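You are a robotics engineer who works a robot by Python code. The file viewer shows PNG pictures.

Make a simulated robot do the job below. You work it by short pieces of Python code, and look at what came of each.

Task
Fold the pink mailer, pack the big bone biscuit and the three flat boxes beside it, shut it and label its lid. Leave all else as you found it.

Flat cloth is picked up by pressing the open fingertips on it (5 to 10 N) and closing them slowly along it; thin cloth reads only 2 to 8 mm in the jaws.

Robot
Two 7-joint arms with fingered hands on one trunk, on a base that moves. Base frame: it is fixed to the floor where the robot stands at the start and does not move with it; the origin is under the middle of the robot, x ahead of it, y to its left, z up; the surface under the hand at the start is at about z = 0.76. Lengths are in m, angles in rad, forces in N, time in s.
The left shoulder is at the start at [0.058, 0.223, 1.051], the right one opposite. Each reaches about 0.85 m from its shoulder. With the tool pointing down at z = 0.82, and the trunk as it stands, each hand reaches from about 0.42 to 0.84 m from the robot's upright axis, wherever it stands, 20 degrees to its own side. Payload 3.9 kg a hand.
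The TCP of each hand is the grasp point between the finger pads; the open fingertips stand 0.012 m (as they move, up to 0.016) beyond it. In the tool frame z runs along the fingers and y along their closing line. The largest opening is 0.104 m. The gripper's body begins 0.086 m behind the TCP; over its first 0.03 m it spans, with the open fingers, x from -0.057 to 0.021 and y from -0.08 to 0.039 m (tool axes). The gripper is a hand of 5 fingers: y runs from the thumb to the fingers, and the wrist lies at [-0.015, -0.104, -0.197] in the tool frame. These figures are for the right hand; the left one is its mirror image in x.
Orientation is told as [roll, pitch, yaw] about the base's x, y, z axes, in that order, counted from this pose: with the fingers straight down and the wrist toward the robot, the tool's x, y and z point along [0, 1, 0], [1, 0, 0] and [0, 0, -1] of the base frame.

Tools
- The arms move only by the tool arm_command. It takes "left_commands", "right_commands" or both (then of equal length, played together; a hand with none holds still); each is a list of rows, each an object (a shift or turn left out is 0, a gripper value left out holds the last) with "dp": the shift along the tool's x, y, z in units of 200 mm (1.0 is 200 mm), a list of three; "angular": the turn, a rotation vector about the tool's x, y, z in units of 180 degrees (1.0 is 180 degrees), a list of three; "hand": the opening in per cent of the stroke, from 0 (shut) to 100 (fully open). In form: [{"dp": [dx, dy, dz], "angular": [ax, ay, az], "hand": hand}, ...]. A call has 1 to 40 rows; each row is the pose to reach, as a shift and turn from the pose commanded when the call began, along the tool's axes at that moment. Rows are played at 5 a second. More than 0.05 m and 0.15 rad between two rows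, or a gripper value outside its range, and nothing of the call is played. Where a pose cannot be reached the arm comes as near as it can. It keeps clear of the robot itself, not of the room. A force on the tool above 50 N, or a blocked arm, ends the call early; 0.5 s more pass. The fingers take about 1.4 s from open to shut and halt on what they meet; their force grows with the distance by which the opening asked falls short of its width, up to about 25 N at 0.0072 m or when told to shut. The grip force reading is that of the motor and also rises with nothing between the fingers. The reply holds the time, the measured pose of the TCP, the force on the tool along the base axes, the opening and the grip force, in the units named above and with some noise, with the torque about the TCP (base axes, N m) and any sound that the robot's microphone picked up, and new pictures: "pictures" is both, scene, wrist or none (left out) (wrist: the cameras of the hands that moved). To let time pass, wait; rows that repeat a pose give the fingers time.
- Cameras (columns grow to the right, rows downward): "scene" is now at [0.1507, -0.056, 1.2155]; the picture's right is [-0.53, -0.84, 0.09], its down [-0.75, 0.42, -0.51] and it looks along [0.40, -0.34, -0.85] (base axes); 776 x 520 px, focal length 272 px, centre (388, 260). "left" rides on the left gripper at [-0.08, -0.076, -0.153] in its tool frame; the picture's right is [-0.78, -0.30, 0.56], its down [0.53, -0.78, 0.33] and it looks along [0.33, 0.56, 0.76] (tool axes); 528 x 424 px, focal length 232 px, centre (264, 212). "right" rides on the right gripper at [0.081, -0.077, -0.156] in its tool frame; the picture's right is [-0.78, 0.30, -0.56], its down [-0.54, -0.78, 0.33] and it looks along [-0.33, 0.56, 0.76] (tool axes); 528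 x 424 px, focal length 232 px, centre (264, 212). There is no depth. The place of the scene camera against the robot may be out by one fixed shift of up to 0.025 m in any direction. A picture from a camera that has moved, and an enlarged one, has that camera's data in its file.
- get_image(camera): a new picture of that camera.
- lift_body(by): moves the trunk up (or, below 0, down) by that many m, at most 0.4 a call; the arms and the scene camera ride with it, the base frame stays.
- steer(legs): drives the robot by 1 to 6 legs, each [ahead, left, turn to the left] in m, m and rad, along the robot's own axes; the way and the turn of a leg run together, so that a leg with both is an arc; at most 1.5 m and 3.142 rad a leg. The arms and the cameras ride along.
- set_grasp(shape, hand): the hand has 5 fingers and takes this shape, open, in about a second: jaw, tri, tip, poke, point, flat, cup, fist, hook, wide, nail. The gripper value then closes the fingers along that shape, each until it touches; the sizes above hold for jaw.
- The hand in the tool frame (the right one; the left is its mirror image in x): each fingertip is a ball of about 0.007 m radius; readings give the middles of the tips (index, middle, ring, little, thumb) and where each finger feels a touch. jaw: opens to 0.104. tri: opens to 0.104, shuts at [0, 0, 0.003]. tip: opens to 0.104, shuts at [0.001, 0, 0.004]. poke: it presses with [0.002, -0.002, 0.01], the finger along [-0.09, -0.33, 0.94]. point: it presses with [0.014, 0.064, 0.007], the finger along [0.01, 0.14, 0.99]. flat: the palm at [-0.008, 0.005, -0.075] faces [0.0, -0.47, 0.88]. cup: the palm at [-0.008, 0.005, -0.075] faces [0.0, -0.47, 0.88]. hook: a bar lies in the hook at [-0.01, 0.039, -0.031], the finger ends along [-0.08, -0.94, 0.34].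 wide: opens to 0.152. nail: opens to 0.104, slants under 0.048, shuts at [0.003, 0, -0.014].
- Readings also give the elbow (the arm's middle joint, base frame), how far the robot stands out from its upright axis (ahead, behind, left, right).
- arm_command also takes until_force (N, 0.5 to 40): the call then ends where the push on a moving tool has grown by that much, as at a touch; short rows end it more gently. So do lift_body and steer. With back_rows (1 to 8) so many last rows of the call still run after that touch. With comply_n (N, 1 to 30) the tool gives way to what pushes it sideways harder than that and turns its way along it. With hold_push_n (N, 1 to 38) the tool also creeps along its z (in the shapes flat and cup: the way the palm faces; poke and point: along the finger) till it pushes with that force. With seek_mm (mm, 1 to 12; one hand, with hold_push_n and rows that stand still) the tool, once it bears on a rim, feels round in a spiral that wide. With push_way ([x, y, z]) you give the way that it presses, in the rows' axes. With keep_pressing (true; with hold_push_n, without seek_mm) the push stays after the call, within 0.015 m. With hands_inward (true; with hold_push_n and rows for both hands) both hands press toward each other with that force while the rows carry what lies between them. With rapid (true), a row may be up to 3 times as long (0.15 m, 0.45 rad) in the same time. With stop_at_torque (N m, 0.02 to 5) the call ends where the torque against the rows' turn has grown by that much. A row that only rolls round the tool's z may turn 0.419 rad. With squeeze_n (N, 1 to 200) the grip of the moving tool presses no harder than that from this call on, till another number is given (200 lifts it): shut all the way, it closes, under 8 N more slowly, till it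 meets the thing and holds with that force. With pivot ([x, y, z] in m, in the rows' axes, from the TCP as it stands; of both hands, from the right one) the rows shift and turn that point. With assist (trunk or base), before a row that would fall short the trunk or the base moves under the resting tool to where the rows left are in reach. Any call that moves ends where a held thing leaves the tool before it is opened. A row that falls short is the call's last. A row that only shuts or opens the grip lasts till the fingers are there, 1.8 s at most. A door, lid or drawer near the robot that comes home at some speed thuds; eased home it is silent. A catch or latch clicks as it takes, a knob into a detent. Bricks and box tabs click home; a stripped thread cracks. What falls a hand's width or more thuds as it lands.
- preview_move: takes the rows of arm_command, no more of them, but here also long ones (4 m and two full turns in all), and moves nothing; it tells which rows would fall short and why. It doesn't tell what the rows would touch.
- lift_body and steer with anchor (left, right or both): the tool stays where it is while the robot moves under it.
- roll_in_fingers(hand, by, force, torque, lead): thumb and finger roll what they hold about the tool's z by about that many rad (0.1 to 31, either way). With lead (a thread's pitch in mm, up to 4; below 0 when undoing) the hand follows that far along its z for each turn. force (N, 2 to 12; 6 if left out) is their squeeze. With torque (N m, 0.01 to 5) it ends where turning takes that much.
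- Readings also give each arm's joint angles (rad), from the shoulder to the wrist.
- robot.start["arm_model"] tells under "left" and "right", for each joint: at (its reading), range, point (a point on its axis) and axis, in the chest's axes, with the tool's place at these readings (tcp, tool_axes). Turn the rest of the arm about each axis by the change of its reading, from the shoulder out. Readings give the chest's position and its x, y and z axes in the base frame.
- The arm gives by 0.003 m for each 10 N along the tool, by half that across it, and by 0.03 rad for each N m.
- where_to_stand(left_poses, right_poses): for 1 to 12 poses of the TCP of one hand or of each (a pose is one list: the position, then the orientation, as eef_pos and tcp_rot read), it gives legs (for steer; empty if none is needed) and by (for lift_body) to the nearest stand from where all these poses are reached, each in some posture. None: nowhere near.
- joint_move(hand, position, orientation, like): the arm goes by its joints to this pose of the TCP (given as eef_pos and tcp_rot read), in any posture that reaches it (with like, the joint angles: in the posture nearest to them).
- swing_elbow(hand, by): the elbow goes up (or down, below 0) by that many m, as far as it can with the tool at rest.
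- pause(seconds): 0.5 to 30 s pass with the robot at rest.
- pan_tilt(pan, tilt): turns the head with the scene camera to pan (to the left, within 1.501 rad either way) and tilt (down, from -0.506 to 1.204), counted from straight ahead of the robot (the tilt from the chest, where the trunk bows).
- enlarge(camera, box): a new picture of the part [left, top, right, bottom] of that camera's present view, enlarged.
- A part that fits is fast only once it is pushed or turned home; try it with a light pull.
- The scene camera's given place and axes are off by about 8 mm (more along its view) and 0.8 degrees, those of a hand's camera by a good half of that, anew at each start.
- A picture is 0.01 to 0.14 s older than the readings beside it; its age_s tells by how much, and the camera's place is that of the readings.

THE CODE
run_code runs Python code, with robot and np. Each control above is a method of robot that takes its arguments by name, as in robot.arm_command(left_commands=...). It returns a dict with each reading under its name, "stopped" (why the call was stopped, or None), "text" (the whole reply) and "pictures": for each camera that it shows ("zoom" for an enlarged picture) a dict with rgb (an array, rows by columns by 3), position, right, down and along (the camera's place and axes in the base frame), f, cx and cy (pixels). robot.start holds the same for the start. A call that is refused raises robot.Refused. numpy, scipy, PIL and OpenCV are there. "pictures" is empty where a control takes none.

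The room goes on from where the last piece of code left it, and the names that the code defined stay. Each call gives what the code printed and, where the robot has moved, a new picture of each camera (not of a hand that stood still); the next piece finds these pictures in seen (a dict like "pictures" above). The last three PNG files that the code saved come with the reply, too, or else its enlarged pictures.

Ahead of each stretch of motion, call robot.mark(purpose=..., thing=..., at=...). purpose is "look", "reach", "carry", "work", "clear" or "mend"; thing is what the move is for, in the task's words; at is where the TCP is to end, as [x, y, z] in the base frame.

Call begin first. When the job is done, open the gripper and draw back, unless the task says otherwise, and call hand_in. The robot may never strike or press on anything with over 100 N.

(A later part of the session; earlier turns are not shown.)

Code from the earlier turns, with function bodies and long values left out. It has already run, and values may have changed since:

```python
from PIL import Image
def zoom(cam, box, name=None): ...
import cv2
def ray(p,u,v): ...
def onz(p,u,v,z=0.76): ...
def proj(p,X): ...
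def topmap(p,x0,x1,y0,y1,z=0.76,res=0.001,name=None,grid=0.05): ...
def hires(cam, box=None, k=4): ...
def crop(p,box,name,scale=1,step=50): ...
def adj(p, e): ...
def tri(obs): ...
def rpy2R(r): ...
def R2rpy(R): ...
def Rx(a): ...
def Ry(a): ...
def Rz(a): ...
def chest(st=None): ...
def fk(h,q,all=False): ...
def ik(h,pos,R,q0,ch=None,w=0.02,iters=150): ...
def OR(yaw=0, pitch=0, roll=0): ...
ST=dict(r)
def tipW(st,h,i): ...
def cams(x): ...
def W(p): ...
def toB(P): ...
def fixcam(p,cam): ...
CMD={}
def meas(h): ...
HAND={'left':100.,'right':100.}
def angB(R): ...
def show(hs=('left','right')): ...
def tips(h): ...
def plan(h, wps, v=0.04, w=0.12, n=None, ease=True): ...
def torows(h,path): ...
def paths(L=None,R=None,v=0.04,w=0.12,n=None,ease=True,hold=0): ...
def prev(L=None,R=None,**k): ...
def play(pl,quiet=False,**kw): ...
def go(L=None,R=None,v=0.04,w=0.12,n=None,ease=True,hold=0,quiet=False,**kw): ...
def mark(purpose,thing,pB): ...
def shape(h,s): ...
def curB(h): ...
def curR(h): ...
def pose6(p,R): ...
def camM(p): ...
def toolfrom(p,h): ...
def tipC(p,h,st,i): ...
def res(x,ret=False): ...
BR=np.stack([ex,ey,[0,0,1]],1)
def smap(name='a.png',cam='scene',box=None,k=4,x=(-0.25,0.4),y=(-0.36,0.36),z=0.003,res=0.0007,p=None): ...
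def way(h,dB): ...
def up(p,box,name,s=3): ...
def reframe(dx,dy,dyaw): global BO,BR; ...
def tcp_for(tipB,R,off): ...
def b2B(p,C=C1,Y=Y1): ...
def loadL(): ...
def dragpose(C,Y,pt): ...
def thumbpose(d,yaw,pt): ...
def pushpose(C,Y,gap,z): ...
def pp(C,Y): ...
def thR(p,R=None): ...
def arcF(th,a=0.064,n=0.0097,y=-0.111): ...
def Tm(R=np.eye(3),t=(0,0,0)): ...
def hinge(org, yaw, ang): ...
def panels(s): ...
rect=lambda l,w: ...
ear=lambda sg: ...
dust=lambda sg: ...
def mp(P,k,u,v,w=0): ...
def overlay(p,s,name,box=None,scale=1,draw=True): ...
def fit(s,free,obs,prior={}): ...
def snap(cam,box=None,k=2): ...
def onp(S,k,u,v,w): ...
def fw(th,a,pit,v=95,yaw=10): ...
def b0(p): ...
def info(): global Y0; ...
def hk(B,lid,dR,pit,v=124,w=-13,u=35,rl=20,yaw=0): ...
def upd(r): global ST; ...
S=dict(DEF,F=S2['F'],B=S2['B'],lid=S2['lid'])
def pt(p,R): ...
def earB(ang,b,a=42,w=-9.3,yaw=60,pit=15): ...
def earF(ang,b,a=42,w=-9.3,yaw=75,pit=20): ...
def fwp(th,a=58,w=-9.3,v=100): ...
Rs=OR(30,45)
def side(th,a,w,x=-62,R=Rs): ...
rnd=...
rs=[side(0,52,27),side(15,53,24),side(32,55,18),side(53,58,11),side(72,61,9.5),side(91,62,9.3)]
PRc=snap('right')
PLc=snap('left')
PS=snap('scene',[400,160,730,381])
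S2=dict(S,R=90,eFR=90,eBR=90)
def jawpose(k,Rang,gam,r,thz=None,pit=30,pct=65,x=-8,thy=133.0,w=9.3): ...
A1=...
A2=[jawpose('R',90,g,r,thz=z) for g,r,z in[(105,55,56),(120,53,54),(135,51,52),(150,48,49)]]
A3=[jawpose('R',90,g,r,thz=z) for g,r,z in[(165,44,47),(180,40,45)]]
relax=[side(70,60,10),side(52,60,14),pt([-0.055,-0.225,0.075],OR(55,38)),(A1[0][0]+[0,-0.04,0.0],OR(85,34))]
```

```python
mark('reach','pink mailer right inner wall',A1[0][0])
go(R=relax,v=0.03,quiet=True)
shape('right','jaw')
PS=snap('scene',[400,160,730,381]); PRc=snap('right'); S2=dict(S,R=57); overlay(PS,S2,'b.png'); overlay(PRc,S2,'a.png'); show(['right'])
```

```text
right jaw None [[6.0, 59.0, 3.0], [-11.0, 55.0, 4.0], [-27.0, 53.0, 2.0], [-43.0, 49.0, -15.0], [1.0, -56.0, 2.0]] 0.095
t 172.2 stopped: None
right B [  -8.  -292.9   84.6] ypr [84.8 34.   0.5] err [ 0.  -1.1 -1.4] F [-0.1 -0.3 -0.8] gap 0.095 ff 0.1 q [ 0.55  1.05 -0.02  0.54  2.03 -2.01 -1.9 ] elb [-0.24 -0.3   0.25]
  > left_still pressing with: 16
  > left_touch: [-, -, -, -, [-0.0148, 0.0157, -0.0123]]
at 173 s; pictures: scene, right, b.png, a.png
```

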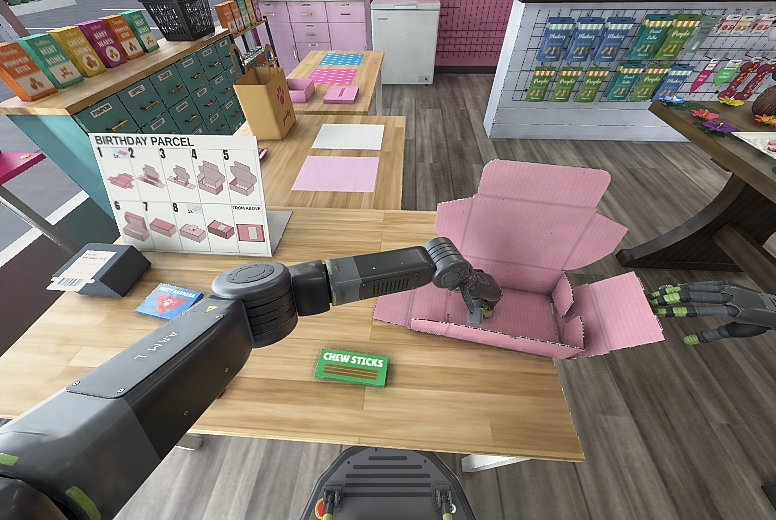

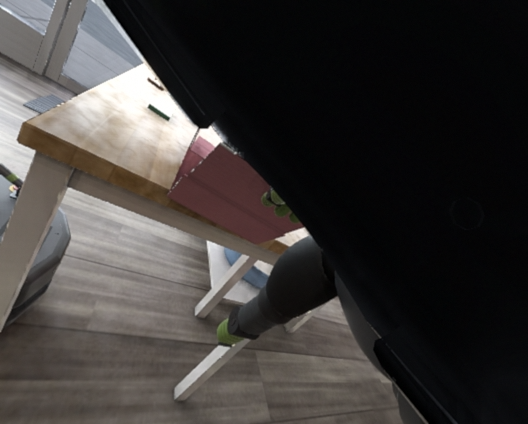

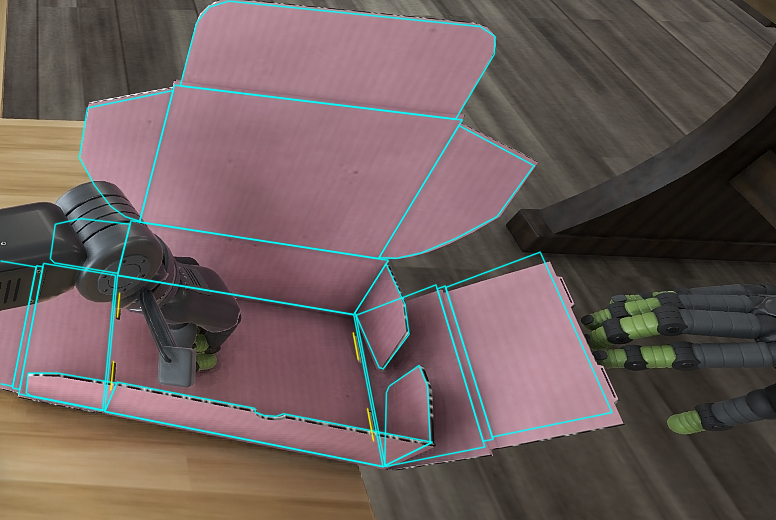

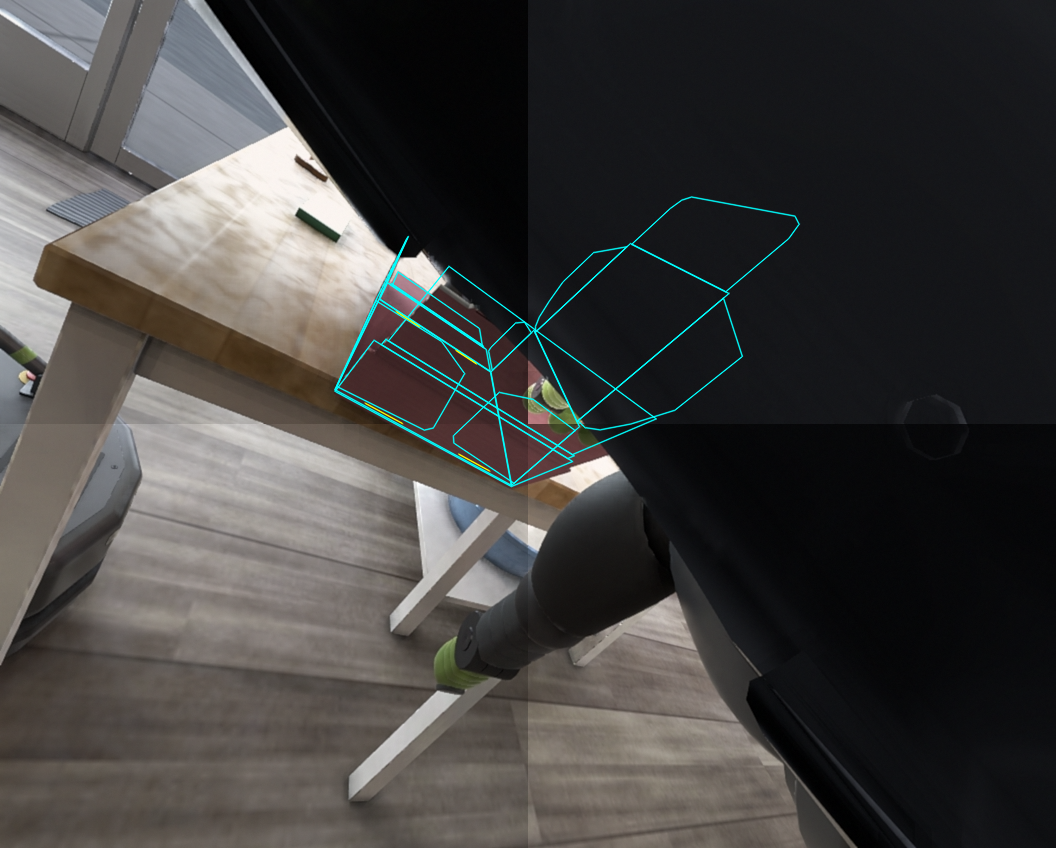

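```python
A1=[jawpose('R',50,0,52,w=22,pit=34,pct=80),jawpose('R',58,5,52,pit=33,pct=70)]+A1[2:]
A1[0]=(A1[0][0],OR(85,34),A1[0][2]); A1[1]=(A1[1][0],OR(86,33),A1[1][2])
mark('work','pink mailer right inner wall',A3[-1][0])
go(R=A1,v=0.014,hold=1)
print(tips('right'))
PS=snap('scene',[440,220,680,381]); PLc=snap('left'); S2=dict(S,R=90,sR=45,iR=45,eFR=90,eBR=90); overlay(PS,S2,'b.png'); overlay(PLc,S2,'a.png',box=[200,0,800,400],scale=1.5)
```

```text
t 177.4 stopped: None
right B [ -7.6 -98.4  80.5] ypr [90.  26.4 -0.1] err [ 0.4  0.5 -0.5] F [-0.1  0.2  2.7] gap 0.0653 ff 0.0 q [ 0.19  0.96  0.02  1.46  2.04 -1.49 -1.45] elb [-0.3 -0.3  0.2]
  > left_still pressing with: 16
  > left_touch: [-, -, -, -, [-0.0152, 0.0157, -0.0123]]
  > right_touch: [-, [-0.0097, 0.0405, 0.0115], -, -, -]
  > right joints allow a turn about the tool's z of: [1.222, -1.92]
[[ -13.3  -61.4   94.8]
 [   3.9  -60.8   94.3]
 [  19.7  -61.9   98. ]
 [  36.   -65.8  110.9]
 [  -7.9 -133.2   60.2]]
at 177 s; pictures: scene, right, b.png, a.png
```

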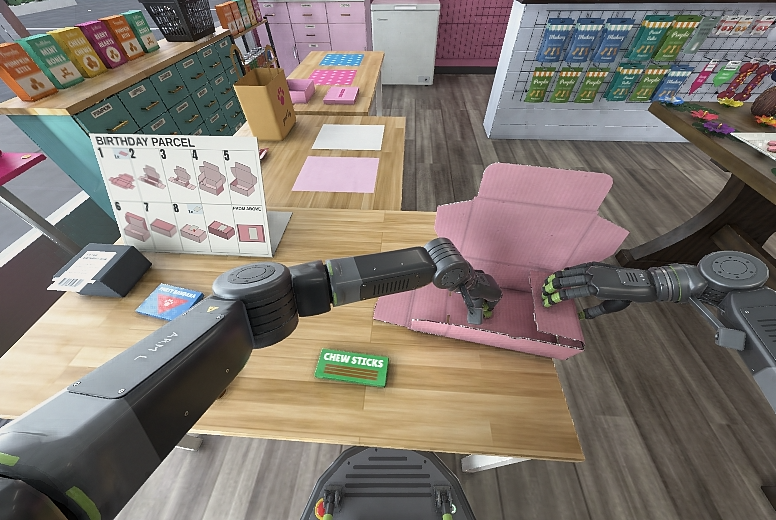

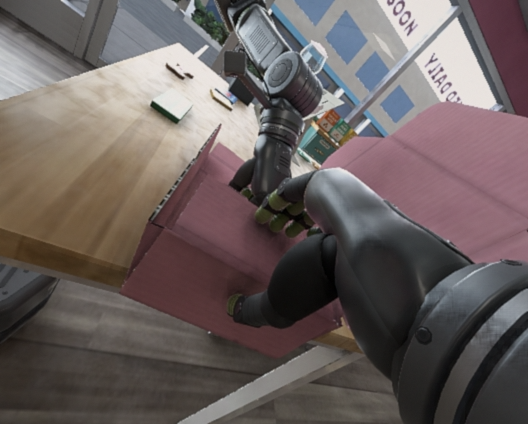

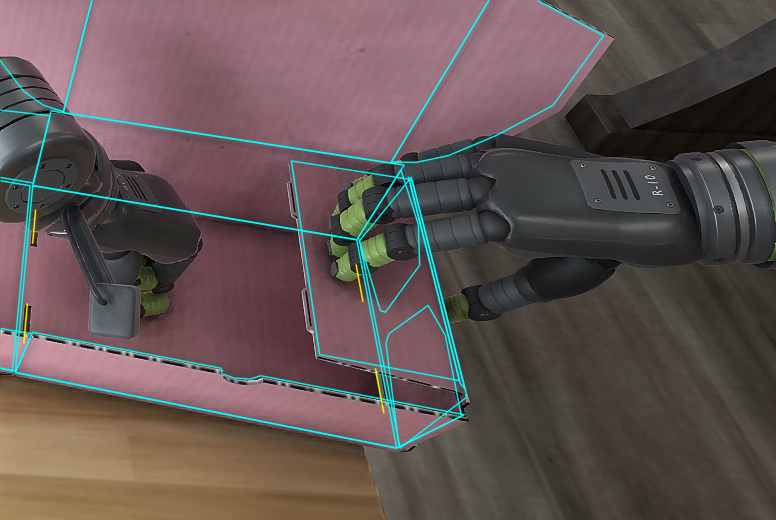

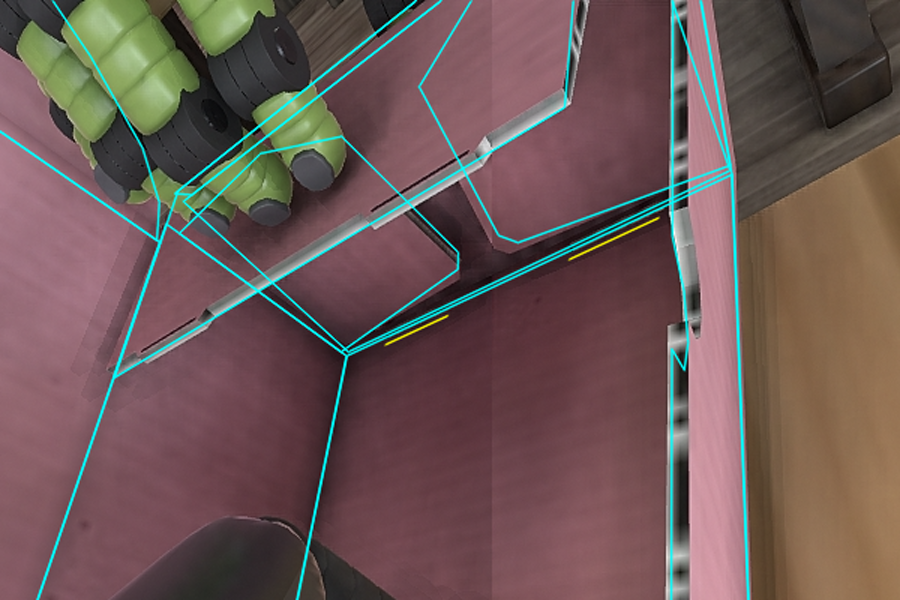

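```python
go(R=A2,n=11,hold=1)
print(tips('right'))
PS=snap('scene',[440,220,680,381]); PLc=snap('left'); S2=dict(S,R=90,sR=75,iR=75,eFR=90,eBR=90); overlay(PS,S2,'b.png',draw=False); overlay(PLc,S2,'a.png',box=[200,0,800,400],scale=1.5)
```

```text
t 179.8 stopped: None
right B [  -8.5 -106.2   52.7] ypr [90.  -3.2  0. ] err [-0.5  1.5  1.7] F [-0.6  1.7  7.5] gap 0.0406 ff 5.5 q [ 0.34  1.07 -0.25  1.68  1.63 -1.42 -1.14] elb [-0.27 -0.31  0.23]
  > left_still pressing with: 16
  > left_touch: [-, -, -, -, [-0.0152, 0.0152, -0.0122]]
  > right_touch: [[0.0062, 0.0223, 0.007], [-0.0142, 0.026, 0.0113], [-0.0276, 0.0198, 0.0036], -, [-0.0006, -0.0181, 0.003]]
  > right joints allow a turn about the tool's z of: [2.443, -2.269]
[[ -14.3  -80.9   47. ]
 [   1.9  -78.6   48. ]
 [  19.3  -82.9   51.3]
 [  34.4  -81.    63.5]
 [  -7.8 -130.9   52. ]]
at 180 s; pictures: scene, right, b.png, a.png
```

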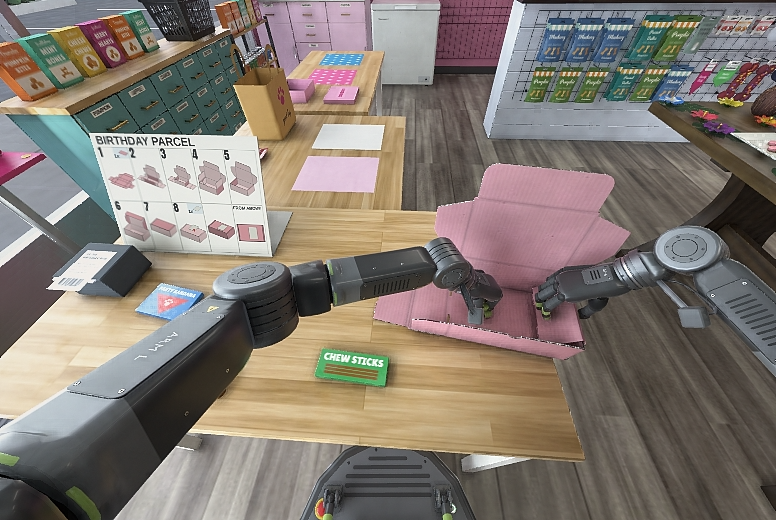

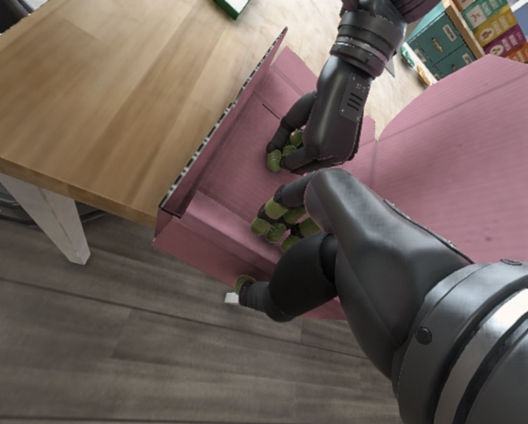

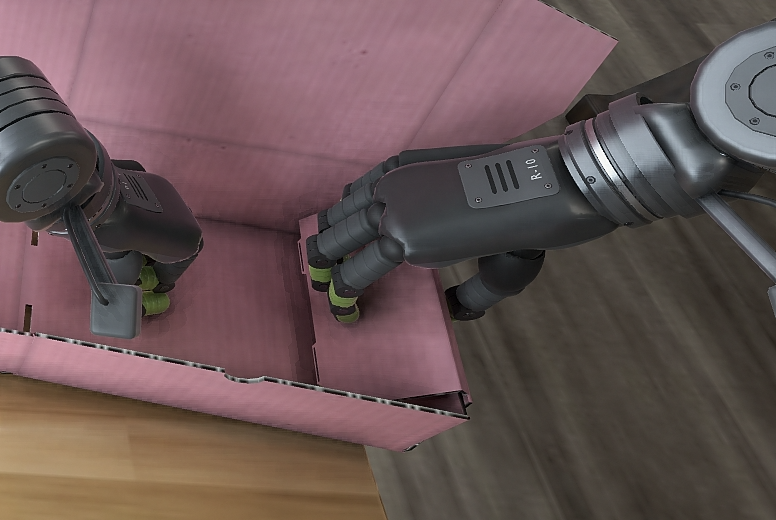

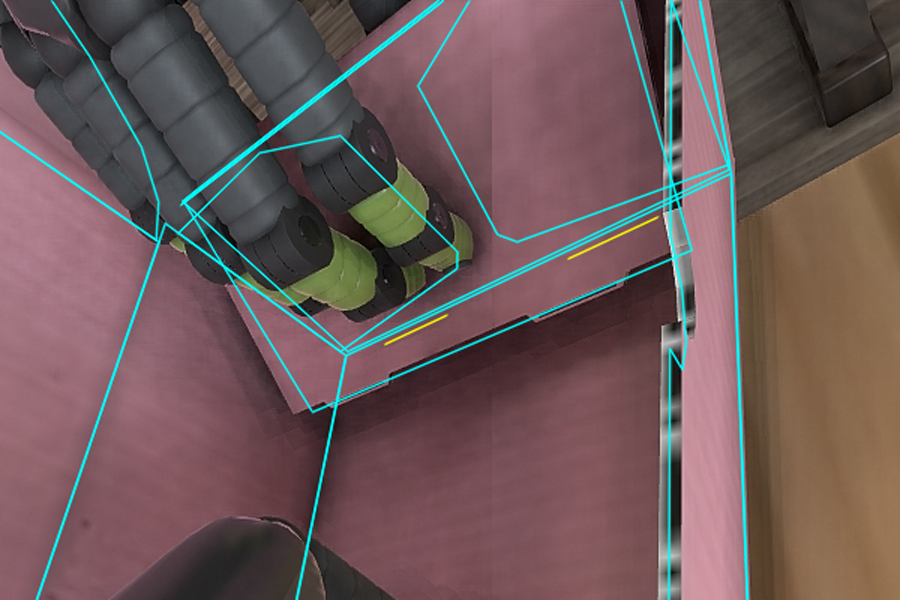

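```python
A3=[([-0.008,-0.114,0.050],OR(90,-6),22),([-0.008,-0.120,0.049],OR(90,-7),10),([-0.008,-0.121,0.049],OR(90,-6),3)]
go(R=A3,n=8,hold=3)
print(tips('right'))
PS=snap('scene',[440,220,680,381]); PLc=snap('left',[130,0,394,212]); S2=dict(S,R=90,sR=90,iR=90,eFR=90,eBR=90); overlay(PS,S2,'b.png',draw=False); overlay(PLc,S2,'a.png',scale=1.5,draw=False)
```

```text
t 182.0 stopped: stopped in row 9 (right hand): the held thing left the tool; the commanded pose is now the measured one
right B [  -8.7 -114.5   51.3] ypr [90.4 -5.   0.1] err [0. 0. 0.] F [-0.1  4.4  1.7] gap 0.0366 ff 4.6 q [ 0.35  1.08 -0.26  1.68  1.62 -1.43 -1.15] elb [-0.27 -0.31  0.23]
  > left_still pressing with: 16
  > left_touch: [-, -, -, -, [-0.0151, 0.0161, -0.0126]]
  > right_touch: [[0.0058, 0.0228, 0.0063], [-0.013, 0.0241, 0.0088], [-0.0273, 0.0205, 0.0044], -, -]
  > right joints allow a turn about the tool's z of: [2.443, -2.269]
  > stopped in row 9 (right hand): the held thing left the tool; the commanded pose is now the measured one
[[ -15.6  -87.6   45.5]
 [   1.7  -87.3   45.2]
 [  19.6  -89.5   48.3]
 [  34.   -88.7   61.3]
 [  -8.6 -135.9   50.2]]
at 182 s; pictures: scene, right, b.png, a.png
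```

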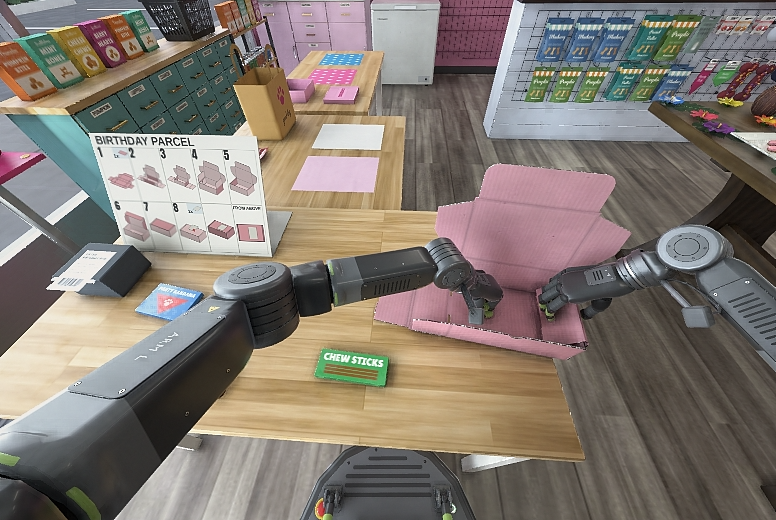

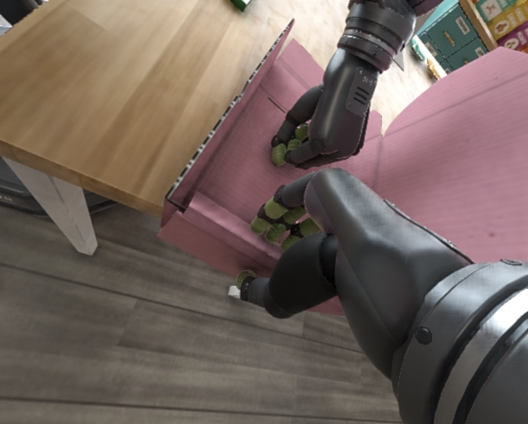

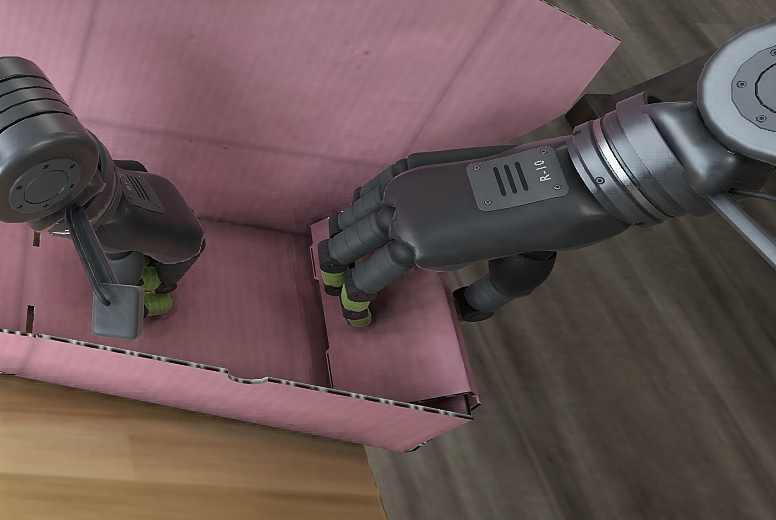

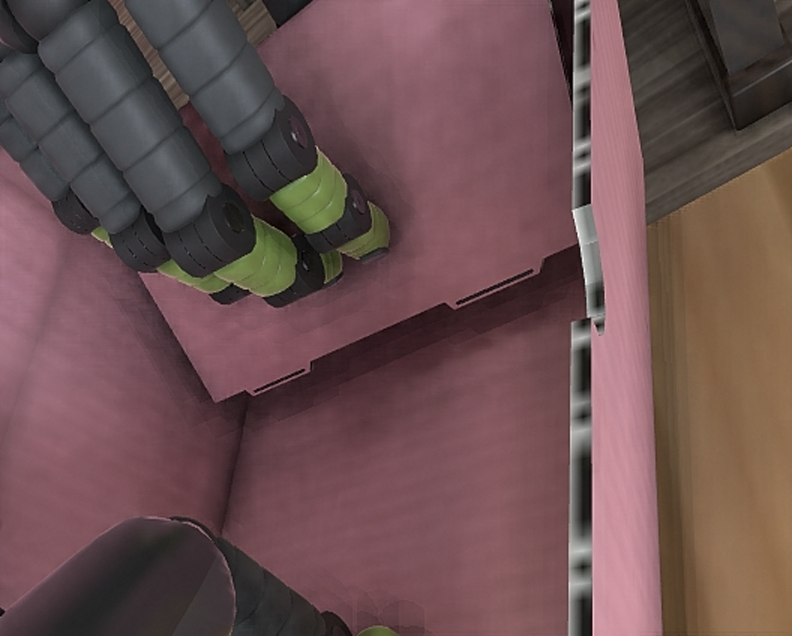

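```python
HAND['right']=33
p0,R0_=CMD['right']
pl={'right':[(W([-0.0085,y,0.0505]),R0_,g) for y,g in[(-0.1145,22),(-0.1150,12),(-0.1165,4),(-0.118,0),(-0.1195,0),(-0.1205,0),(-0.1205,0),(-0.1205,0)]]}
play(pl,squeeze_n=22)
print(tips('right'))
PS=snap('scene',[440,220,680,381]); PLc=snap('left',[130,0,394,212]); overlay(PS,S2,'b.png',draw=False); overlay(PLc,S2,'a.png',scale=1.5,draw=False)
```

```text
t 184.9 stopped: None
right B [  -8.4 -118.7   51.7] ypr [90.7 -5.  -0.1] err [0.1 1.8 1.2] F [0.5 7.  1.1] gap 0.0254 ff 21.8 q [ 0.34  1.09 -0.25  1.67  1.62 -1.43 -1.17] elb [-0.27 -0.31  0.24]
  > left_mean force: [1.33, -1.16, 16.61]
  > left_still pressing with: 16
  > left_touch: [-, -, -, -, [-0.0161, 0.0174, -0.0122]]
  > right_mean force: [2.3, 6.17, 1.79]
  > right_touch: [[0.0073, 0.0182, 0.0059], [-0.0137, 0.0205, 0.0097], [-0.0267, 0.0164, 0.0029], -, [0.0012, -0.0092, 0.0012]]
  > right joints allow a turn about the tool's z of: [2.443, -2.269]
[[ -15.   -97.4   45.8]
 [   2.6  -95.2   45.6]
 [  17.3  -99.4   50. ]
 [  32.9 -100.6   62.3]
 [  -9.5 -133.    52. ]]
at 185 s; pictures: scene, right, b.png, a.png
```

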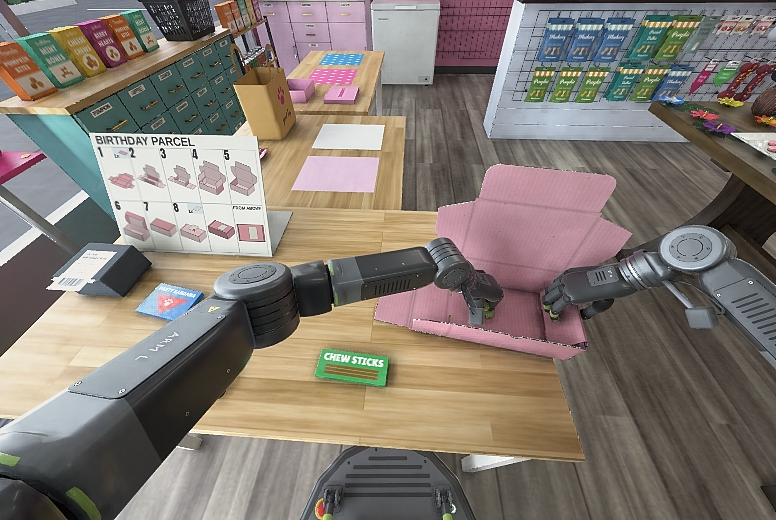

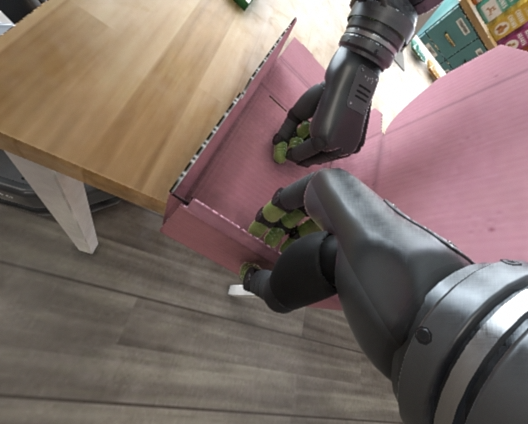

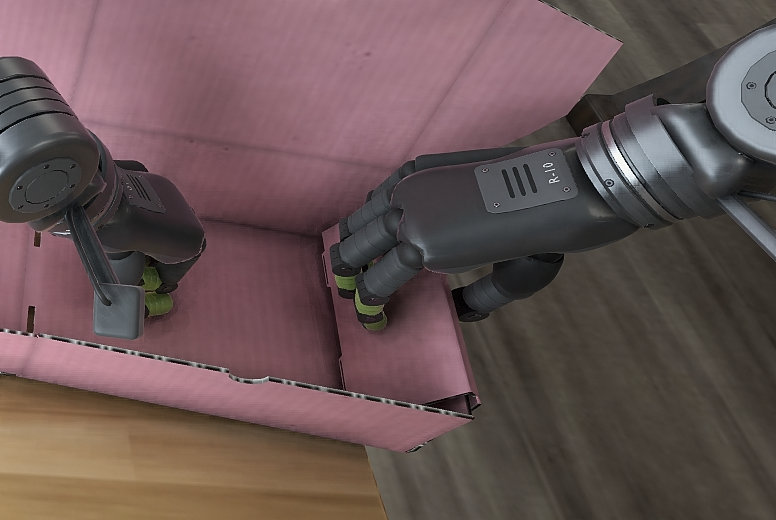

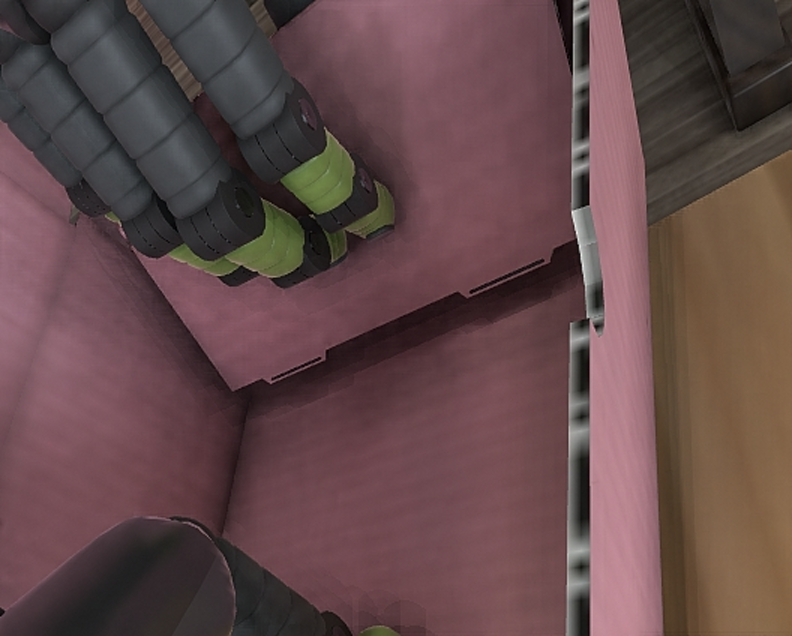

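```python
Z1=snap('right',[150,175,238,246]); Z2=snap('scene',[530,290,620,365]); Z3=snap('left',[190,60,340,180])
def show_(p,name,g=0.6,s=1.5):
    im=(255*(p['rgb']/255.)**g).astype(np.uint8); Image.fromarray(cv2.resize(im,None,fx=s,fy=s,interpolation=cv2.INTER_CUBIC)).save(name)
show_(Z1,'a.png',s=2); show_(Z2,'b.png',s=1.5); show_(Z3,'c.png',s=2)
print(Z1['rgb'].shape,Z2['rgb'].shape)
```

```text
(424, 528, 3) (520, 776, 3)
at 185 s; pictures: a.png, b.png, c.png
```

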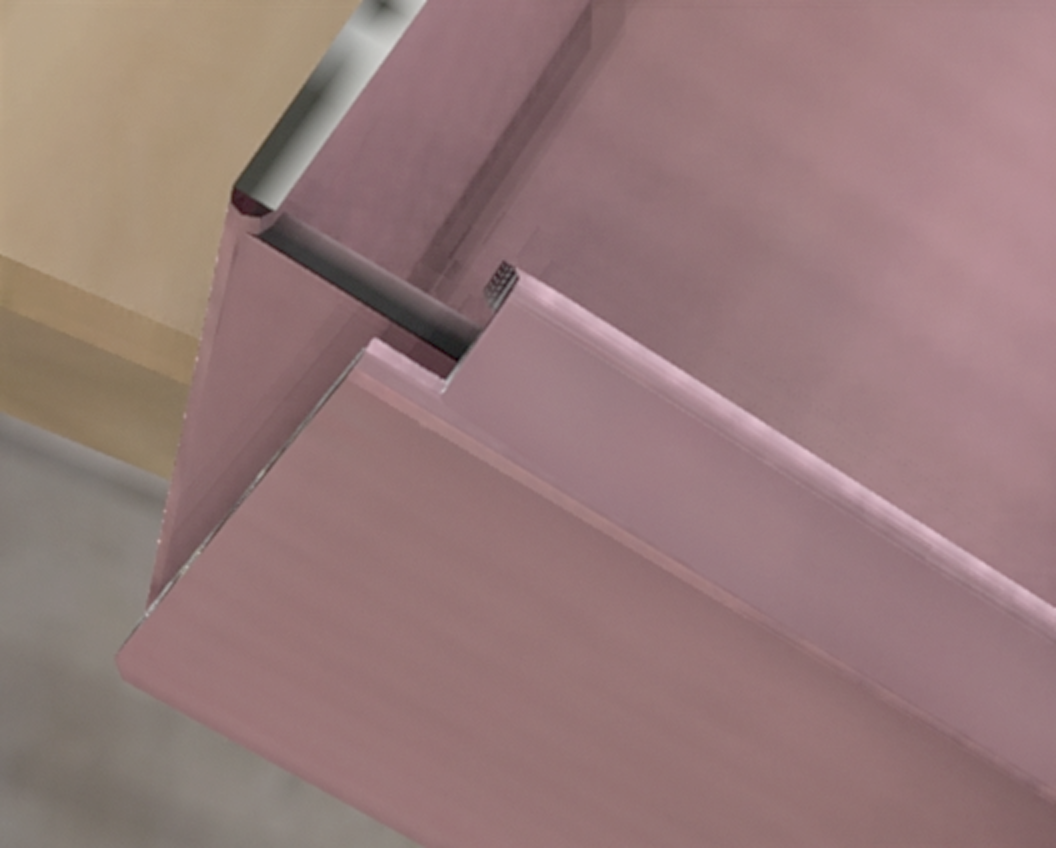

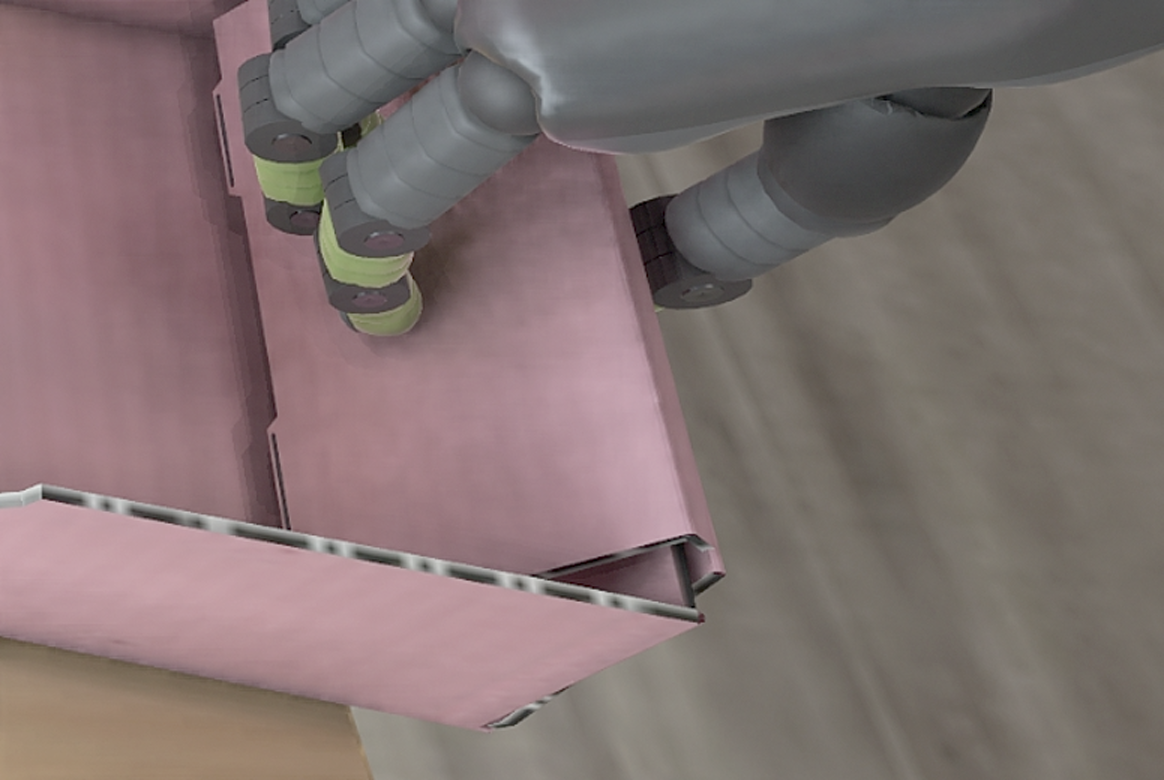

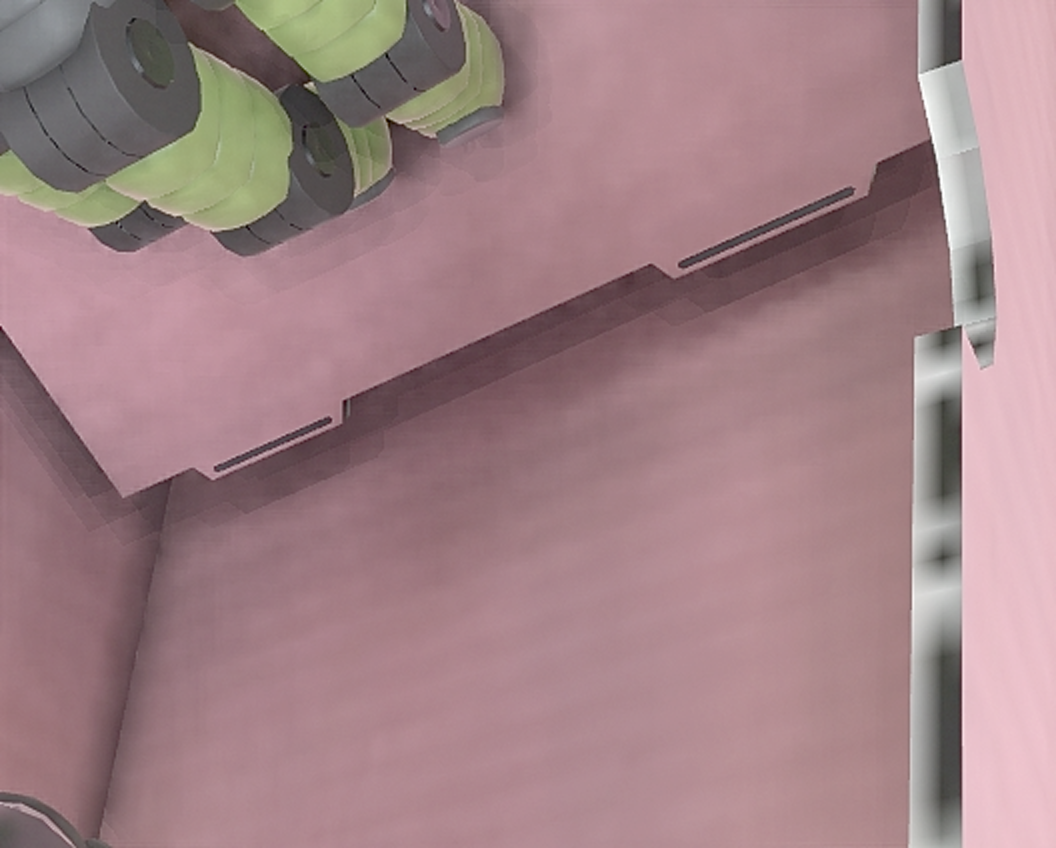

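```python
p=curB('right')
go(R=[(p+[0,0.0065,0],None,0)],n=4,hold=3,ease=False)
print(tips('right'))
Z1=snap('right',[150,175,238,246]); Z2=snap('scene',[520,280,620,365]); Z3=snap('left',[190,60,340,180])
show_(Z1,'a.png',s=1.2); show_(Z2,'b.png',s=1); show_(Z3,'c.png',s=1.5)
```

```text
t 186.4 stopped: None
right B [  -7.5 -116.    51.8] ypr [90.4 -5.3 -0.2] err [ 1.  -2.   1.3] F [-0.5 -2.7  2.9] gap 0.0236 ff 21.7 q [ 0.35  1.08 -0.26  1.68  1.61 -1.43 -1.14] elb [-0.27 -0.31  0.24]
  > left_mean force: [1.82, -0.71, 16.48]
  > left_still pressing with: 16
  > left_touch: [-, -, -, -, [-0.0142, 0.0154, -0.0124]]
  > right_mean force: [-1.66, -2.31, 2.6]
  > right_touch: [[0.0071, 0.0164, 0.0053], [-0.0132, 0.0185, 0.0093], [-0.0271, 0.014, 0.0035], -, [0.0006, -0.011, 0.0008]]
  > right joints allow a turn about the tool's z of: [2.443, -2.269]
[[ -14.6  -98.1   46. ]
 [   3.5  -95.2   46. ]
 [  19.3  -96.5   50.1]
 [  33.9  -98.1   62.3]
 [  -8.8 -131.3   51.1]]
at 186 s; pictures: scene, a.png, b.png, c.png
```

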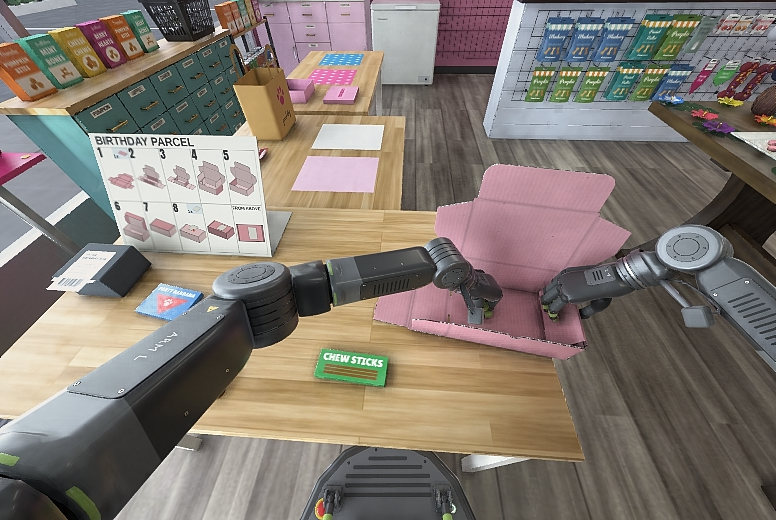

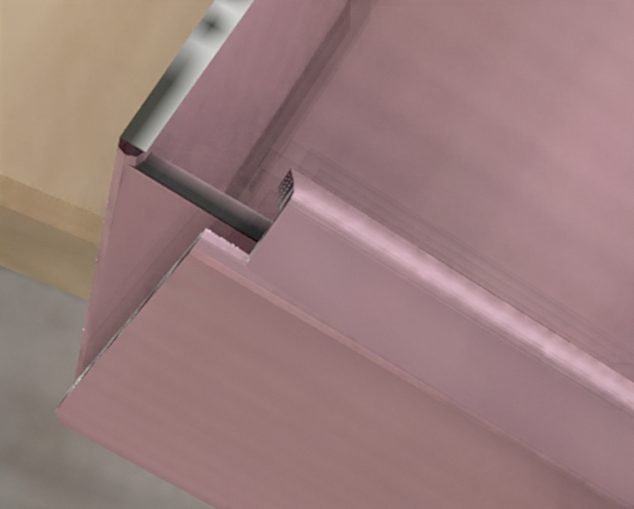

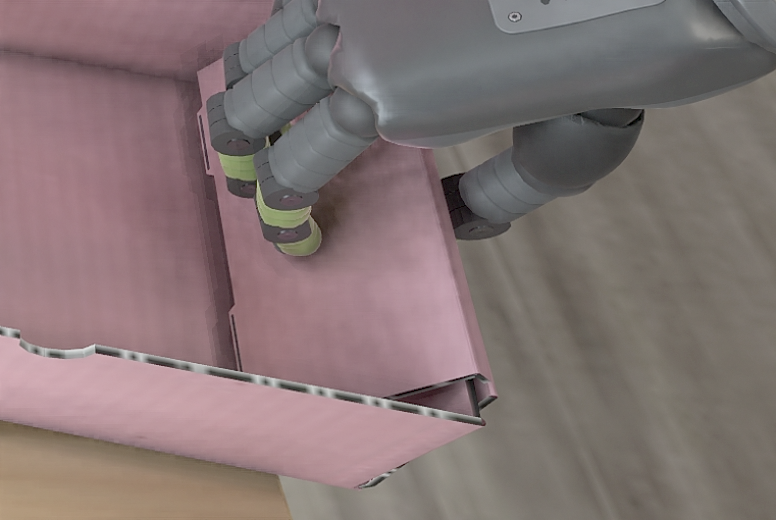

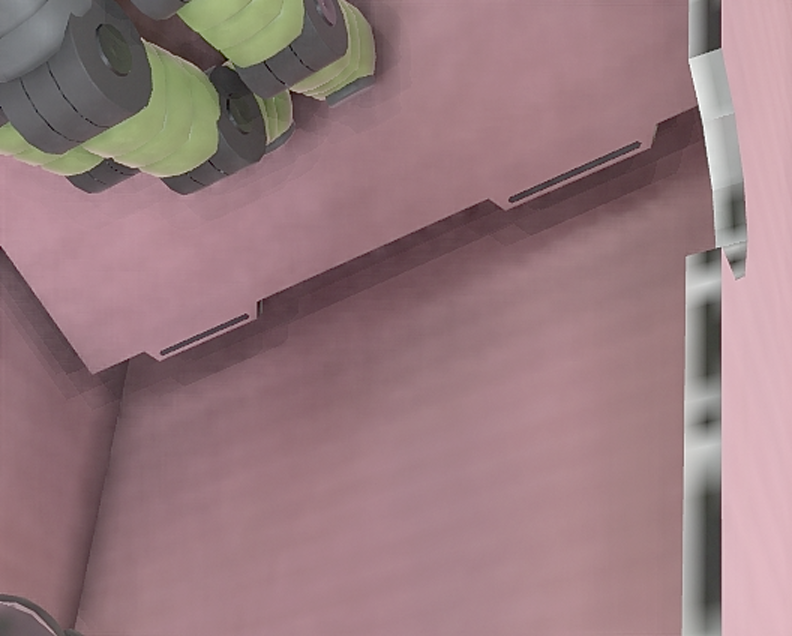

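```python
for nm,ob in dict(outerTop=[(Z1,(171,192)),(Z2,(496,399))],spineOut=[(Z1,(207,217)),(Z2,(488,385))],spineIn=[(Z1,(243,142)),(Z2,(477,374))],frontTop=[(Z1,(102,117)),(Z2,(484,424))],tipBack=[(Z3,(61,249)),(Z2,(196,70))],tabF=[(Z3,(337,139)),(Z2,(230,310))],tabB=[(Z3,(171,212)),(Z2,(207,174))],botF=[(Z1,(47,341)),(Z2,(360,488))]).items():
    X=tri(ob); print(nm,np.round(1000*toB(X),1),[np.round(proj(p,X)-uv,1) for p,uv in ob])
print(ST['right_moment'],np.array(ST['right_moment'])@BR)
Z4=snap('right',[290,260,378,331]); show_(Z4,'a.png',s=1.5)
Z5=snap('left',[120,30,208,130]); show_(Z5,'b.png',s=1.5,g=0.5)
```

```text
outerTop [ -81.8 -126.8   80.6] [array([-22.8,  -1.2]), array([-4.2, -7.1])]
spineOut [ -77.3 -126.4   79.4] [array([-18.8,  -1. ]), array([-3.4, -6. ])]
spineIn [ -78.4 -120.    86. ] [array([-15.5,  -1.2]), array([-2.6, -5. ])]
frontTop [ -90.5 -122.7   78.9] [array([-15.5,  -0.8]), array([-3.1, -4.7])]
tipBack [ 68.3 -86.5  18.5] [array([-1.6,  1. ]), array([0.9, 1.4])]
tabF [-31.7 -86.3  15.2] [array([-0.5,  0. ]), array([-0. ,  0.4])]
tabB [ 23.8 -85.7  15.4] [array([ 0.1, -0. ]), array([-0. , -0.1])]
botF [ -80.7 -125.7    1.4] [array([-7.9,  0.2]), array([-2. , -3.1])]
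[0.04, -0.11, 0.02] [ 0.0933 -0.0706  0.02  ]
at 186 s; pictures: a.png, b.png
```

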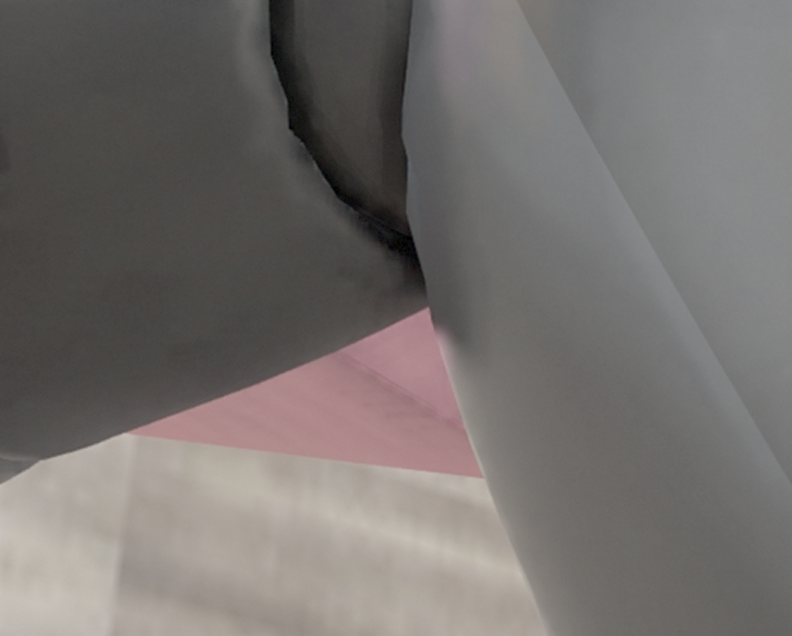

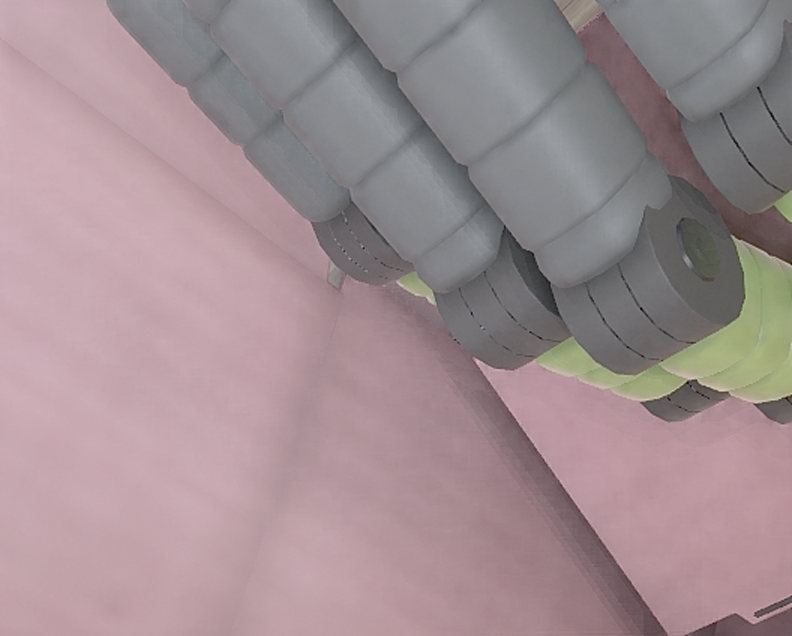

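```python
print(np.round(1000*toB(tri([(Z3,(229,45)),(Z2,(301,238))])),1)); print(np.round(1000*np.array(ST['right_fingertips']),1))
for i in range(5): print(proj(Z3,tipW(ST,'right',i))*1.5,proj(Z2,tipW(ST,'right',i)))
Z6=snap('scene',[555,320,600,360]); show_(Z6,'a.png',s=1.2,g=0.7)
Z7=snap('right',[215,215,303,300]); show_(Z7,'b.png',s=1.8,g=0.5)
print(proj(Z7,tipW(ST,'right',4))*1.8,proj(Z7,tipW(ST,'right',0))*1.8)
```

```text
[ -14.7 -100.7   42.3]
[[  7.   18.4   4.1]
 [-11.1  21.2   3.9]
 [-26.9  19.4   0. ]
 [-41.5  16.6 -12. ]
 [  1.4 -15.2   2.1]]
[328.1417  61.6817] [297.7408 231.4247]
[242.1291 121.2577] [279.9803 184.2696]
[160.1057 135.8521] [281.8869 140.5357]
[ 53.1669 111.3839] [295.5229  88.1973]
[304.6903 -85.6618] [406.3194 227.6305]
[365.6222 512.2054] [422.6077 169.6241]
at 186 s; pictures: a.png, b.png
```

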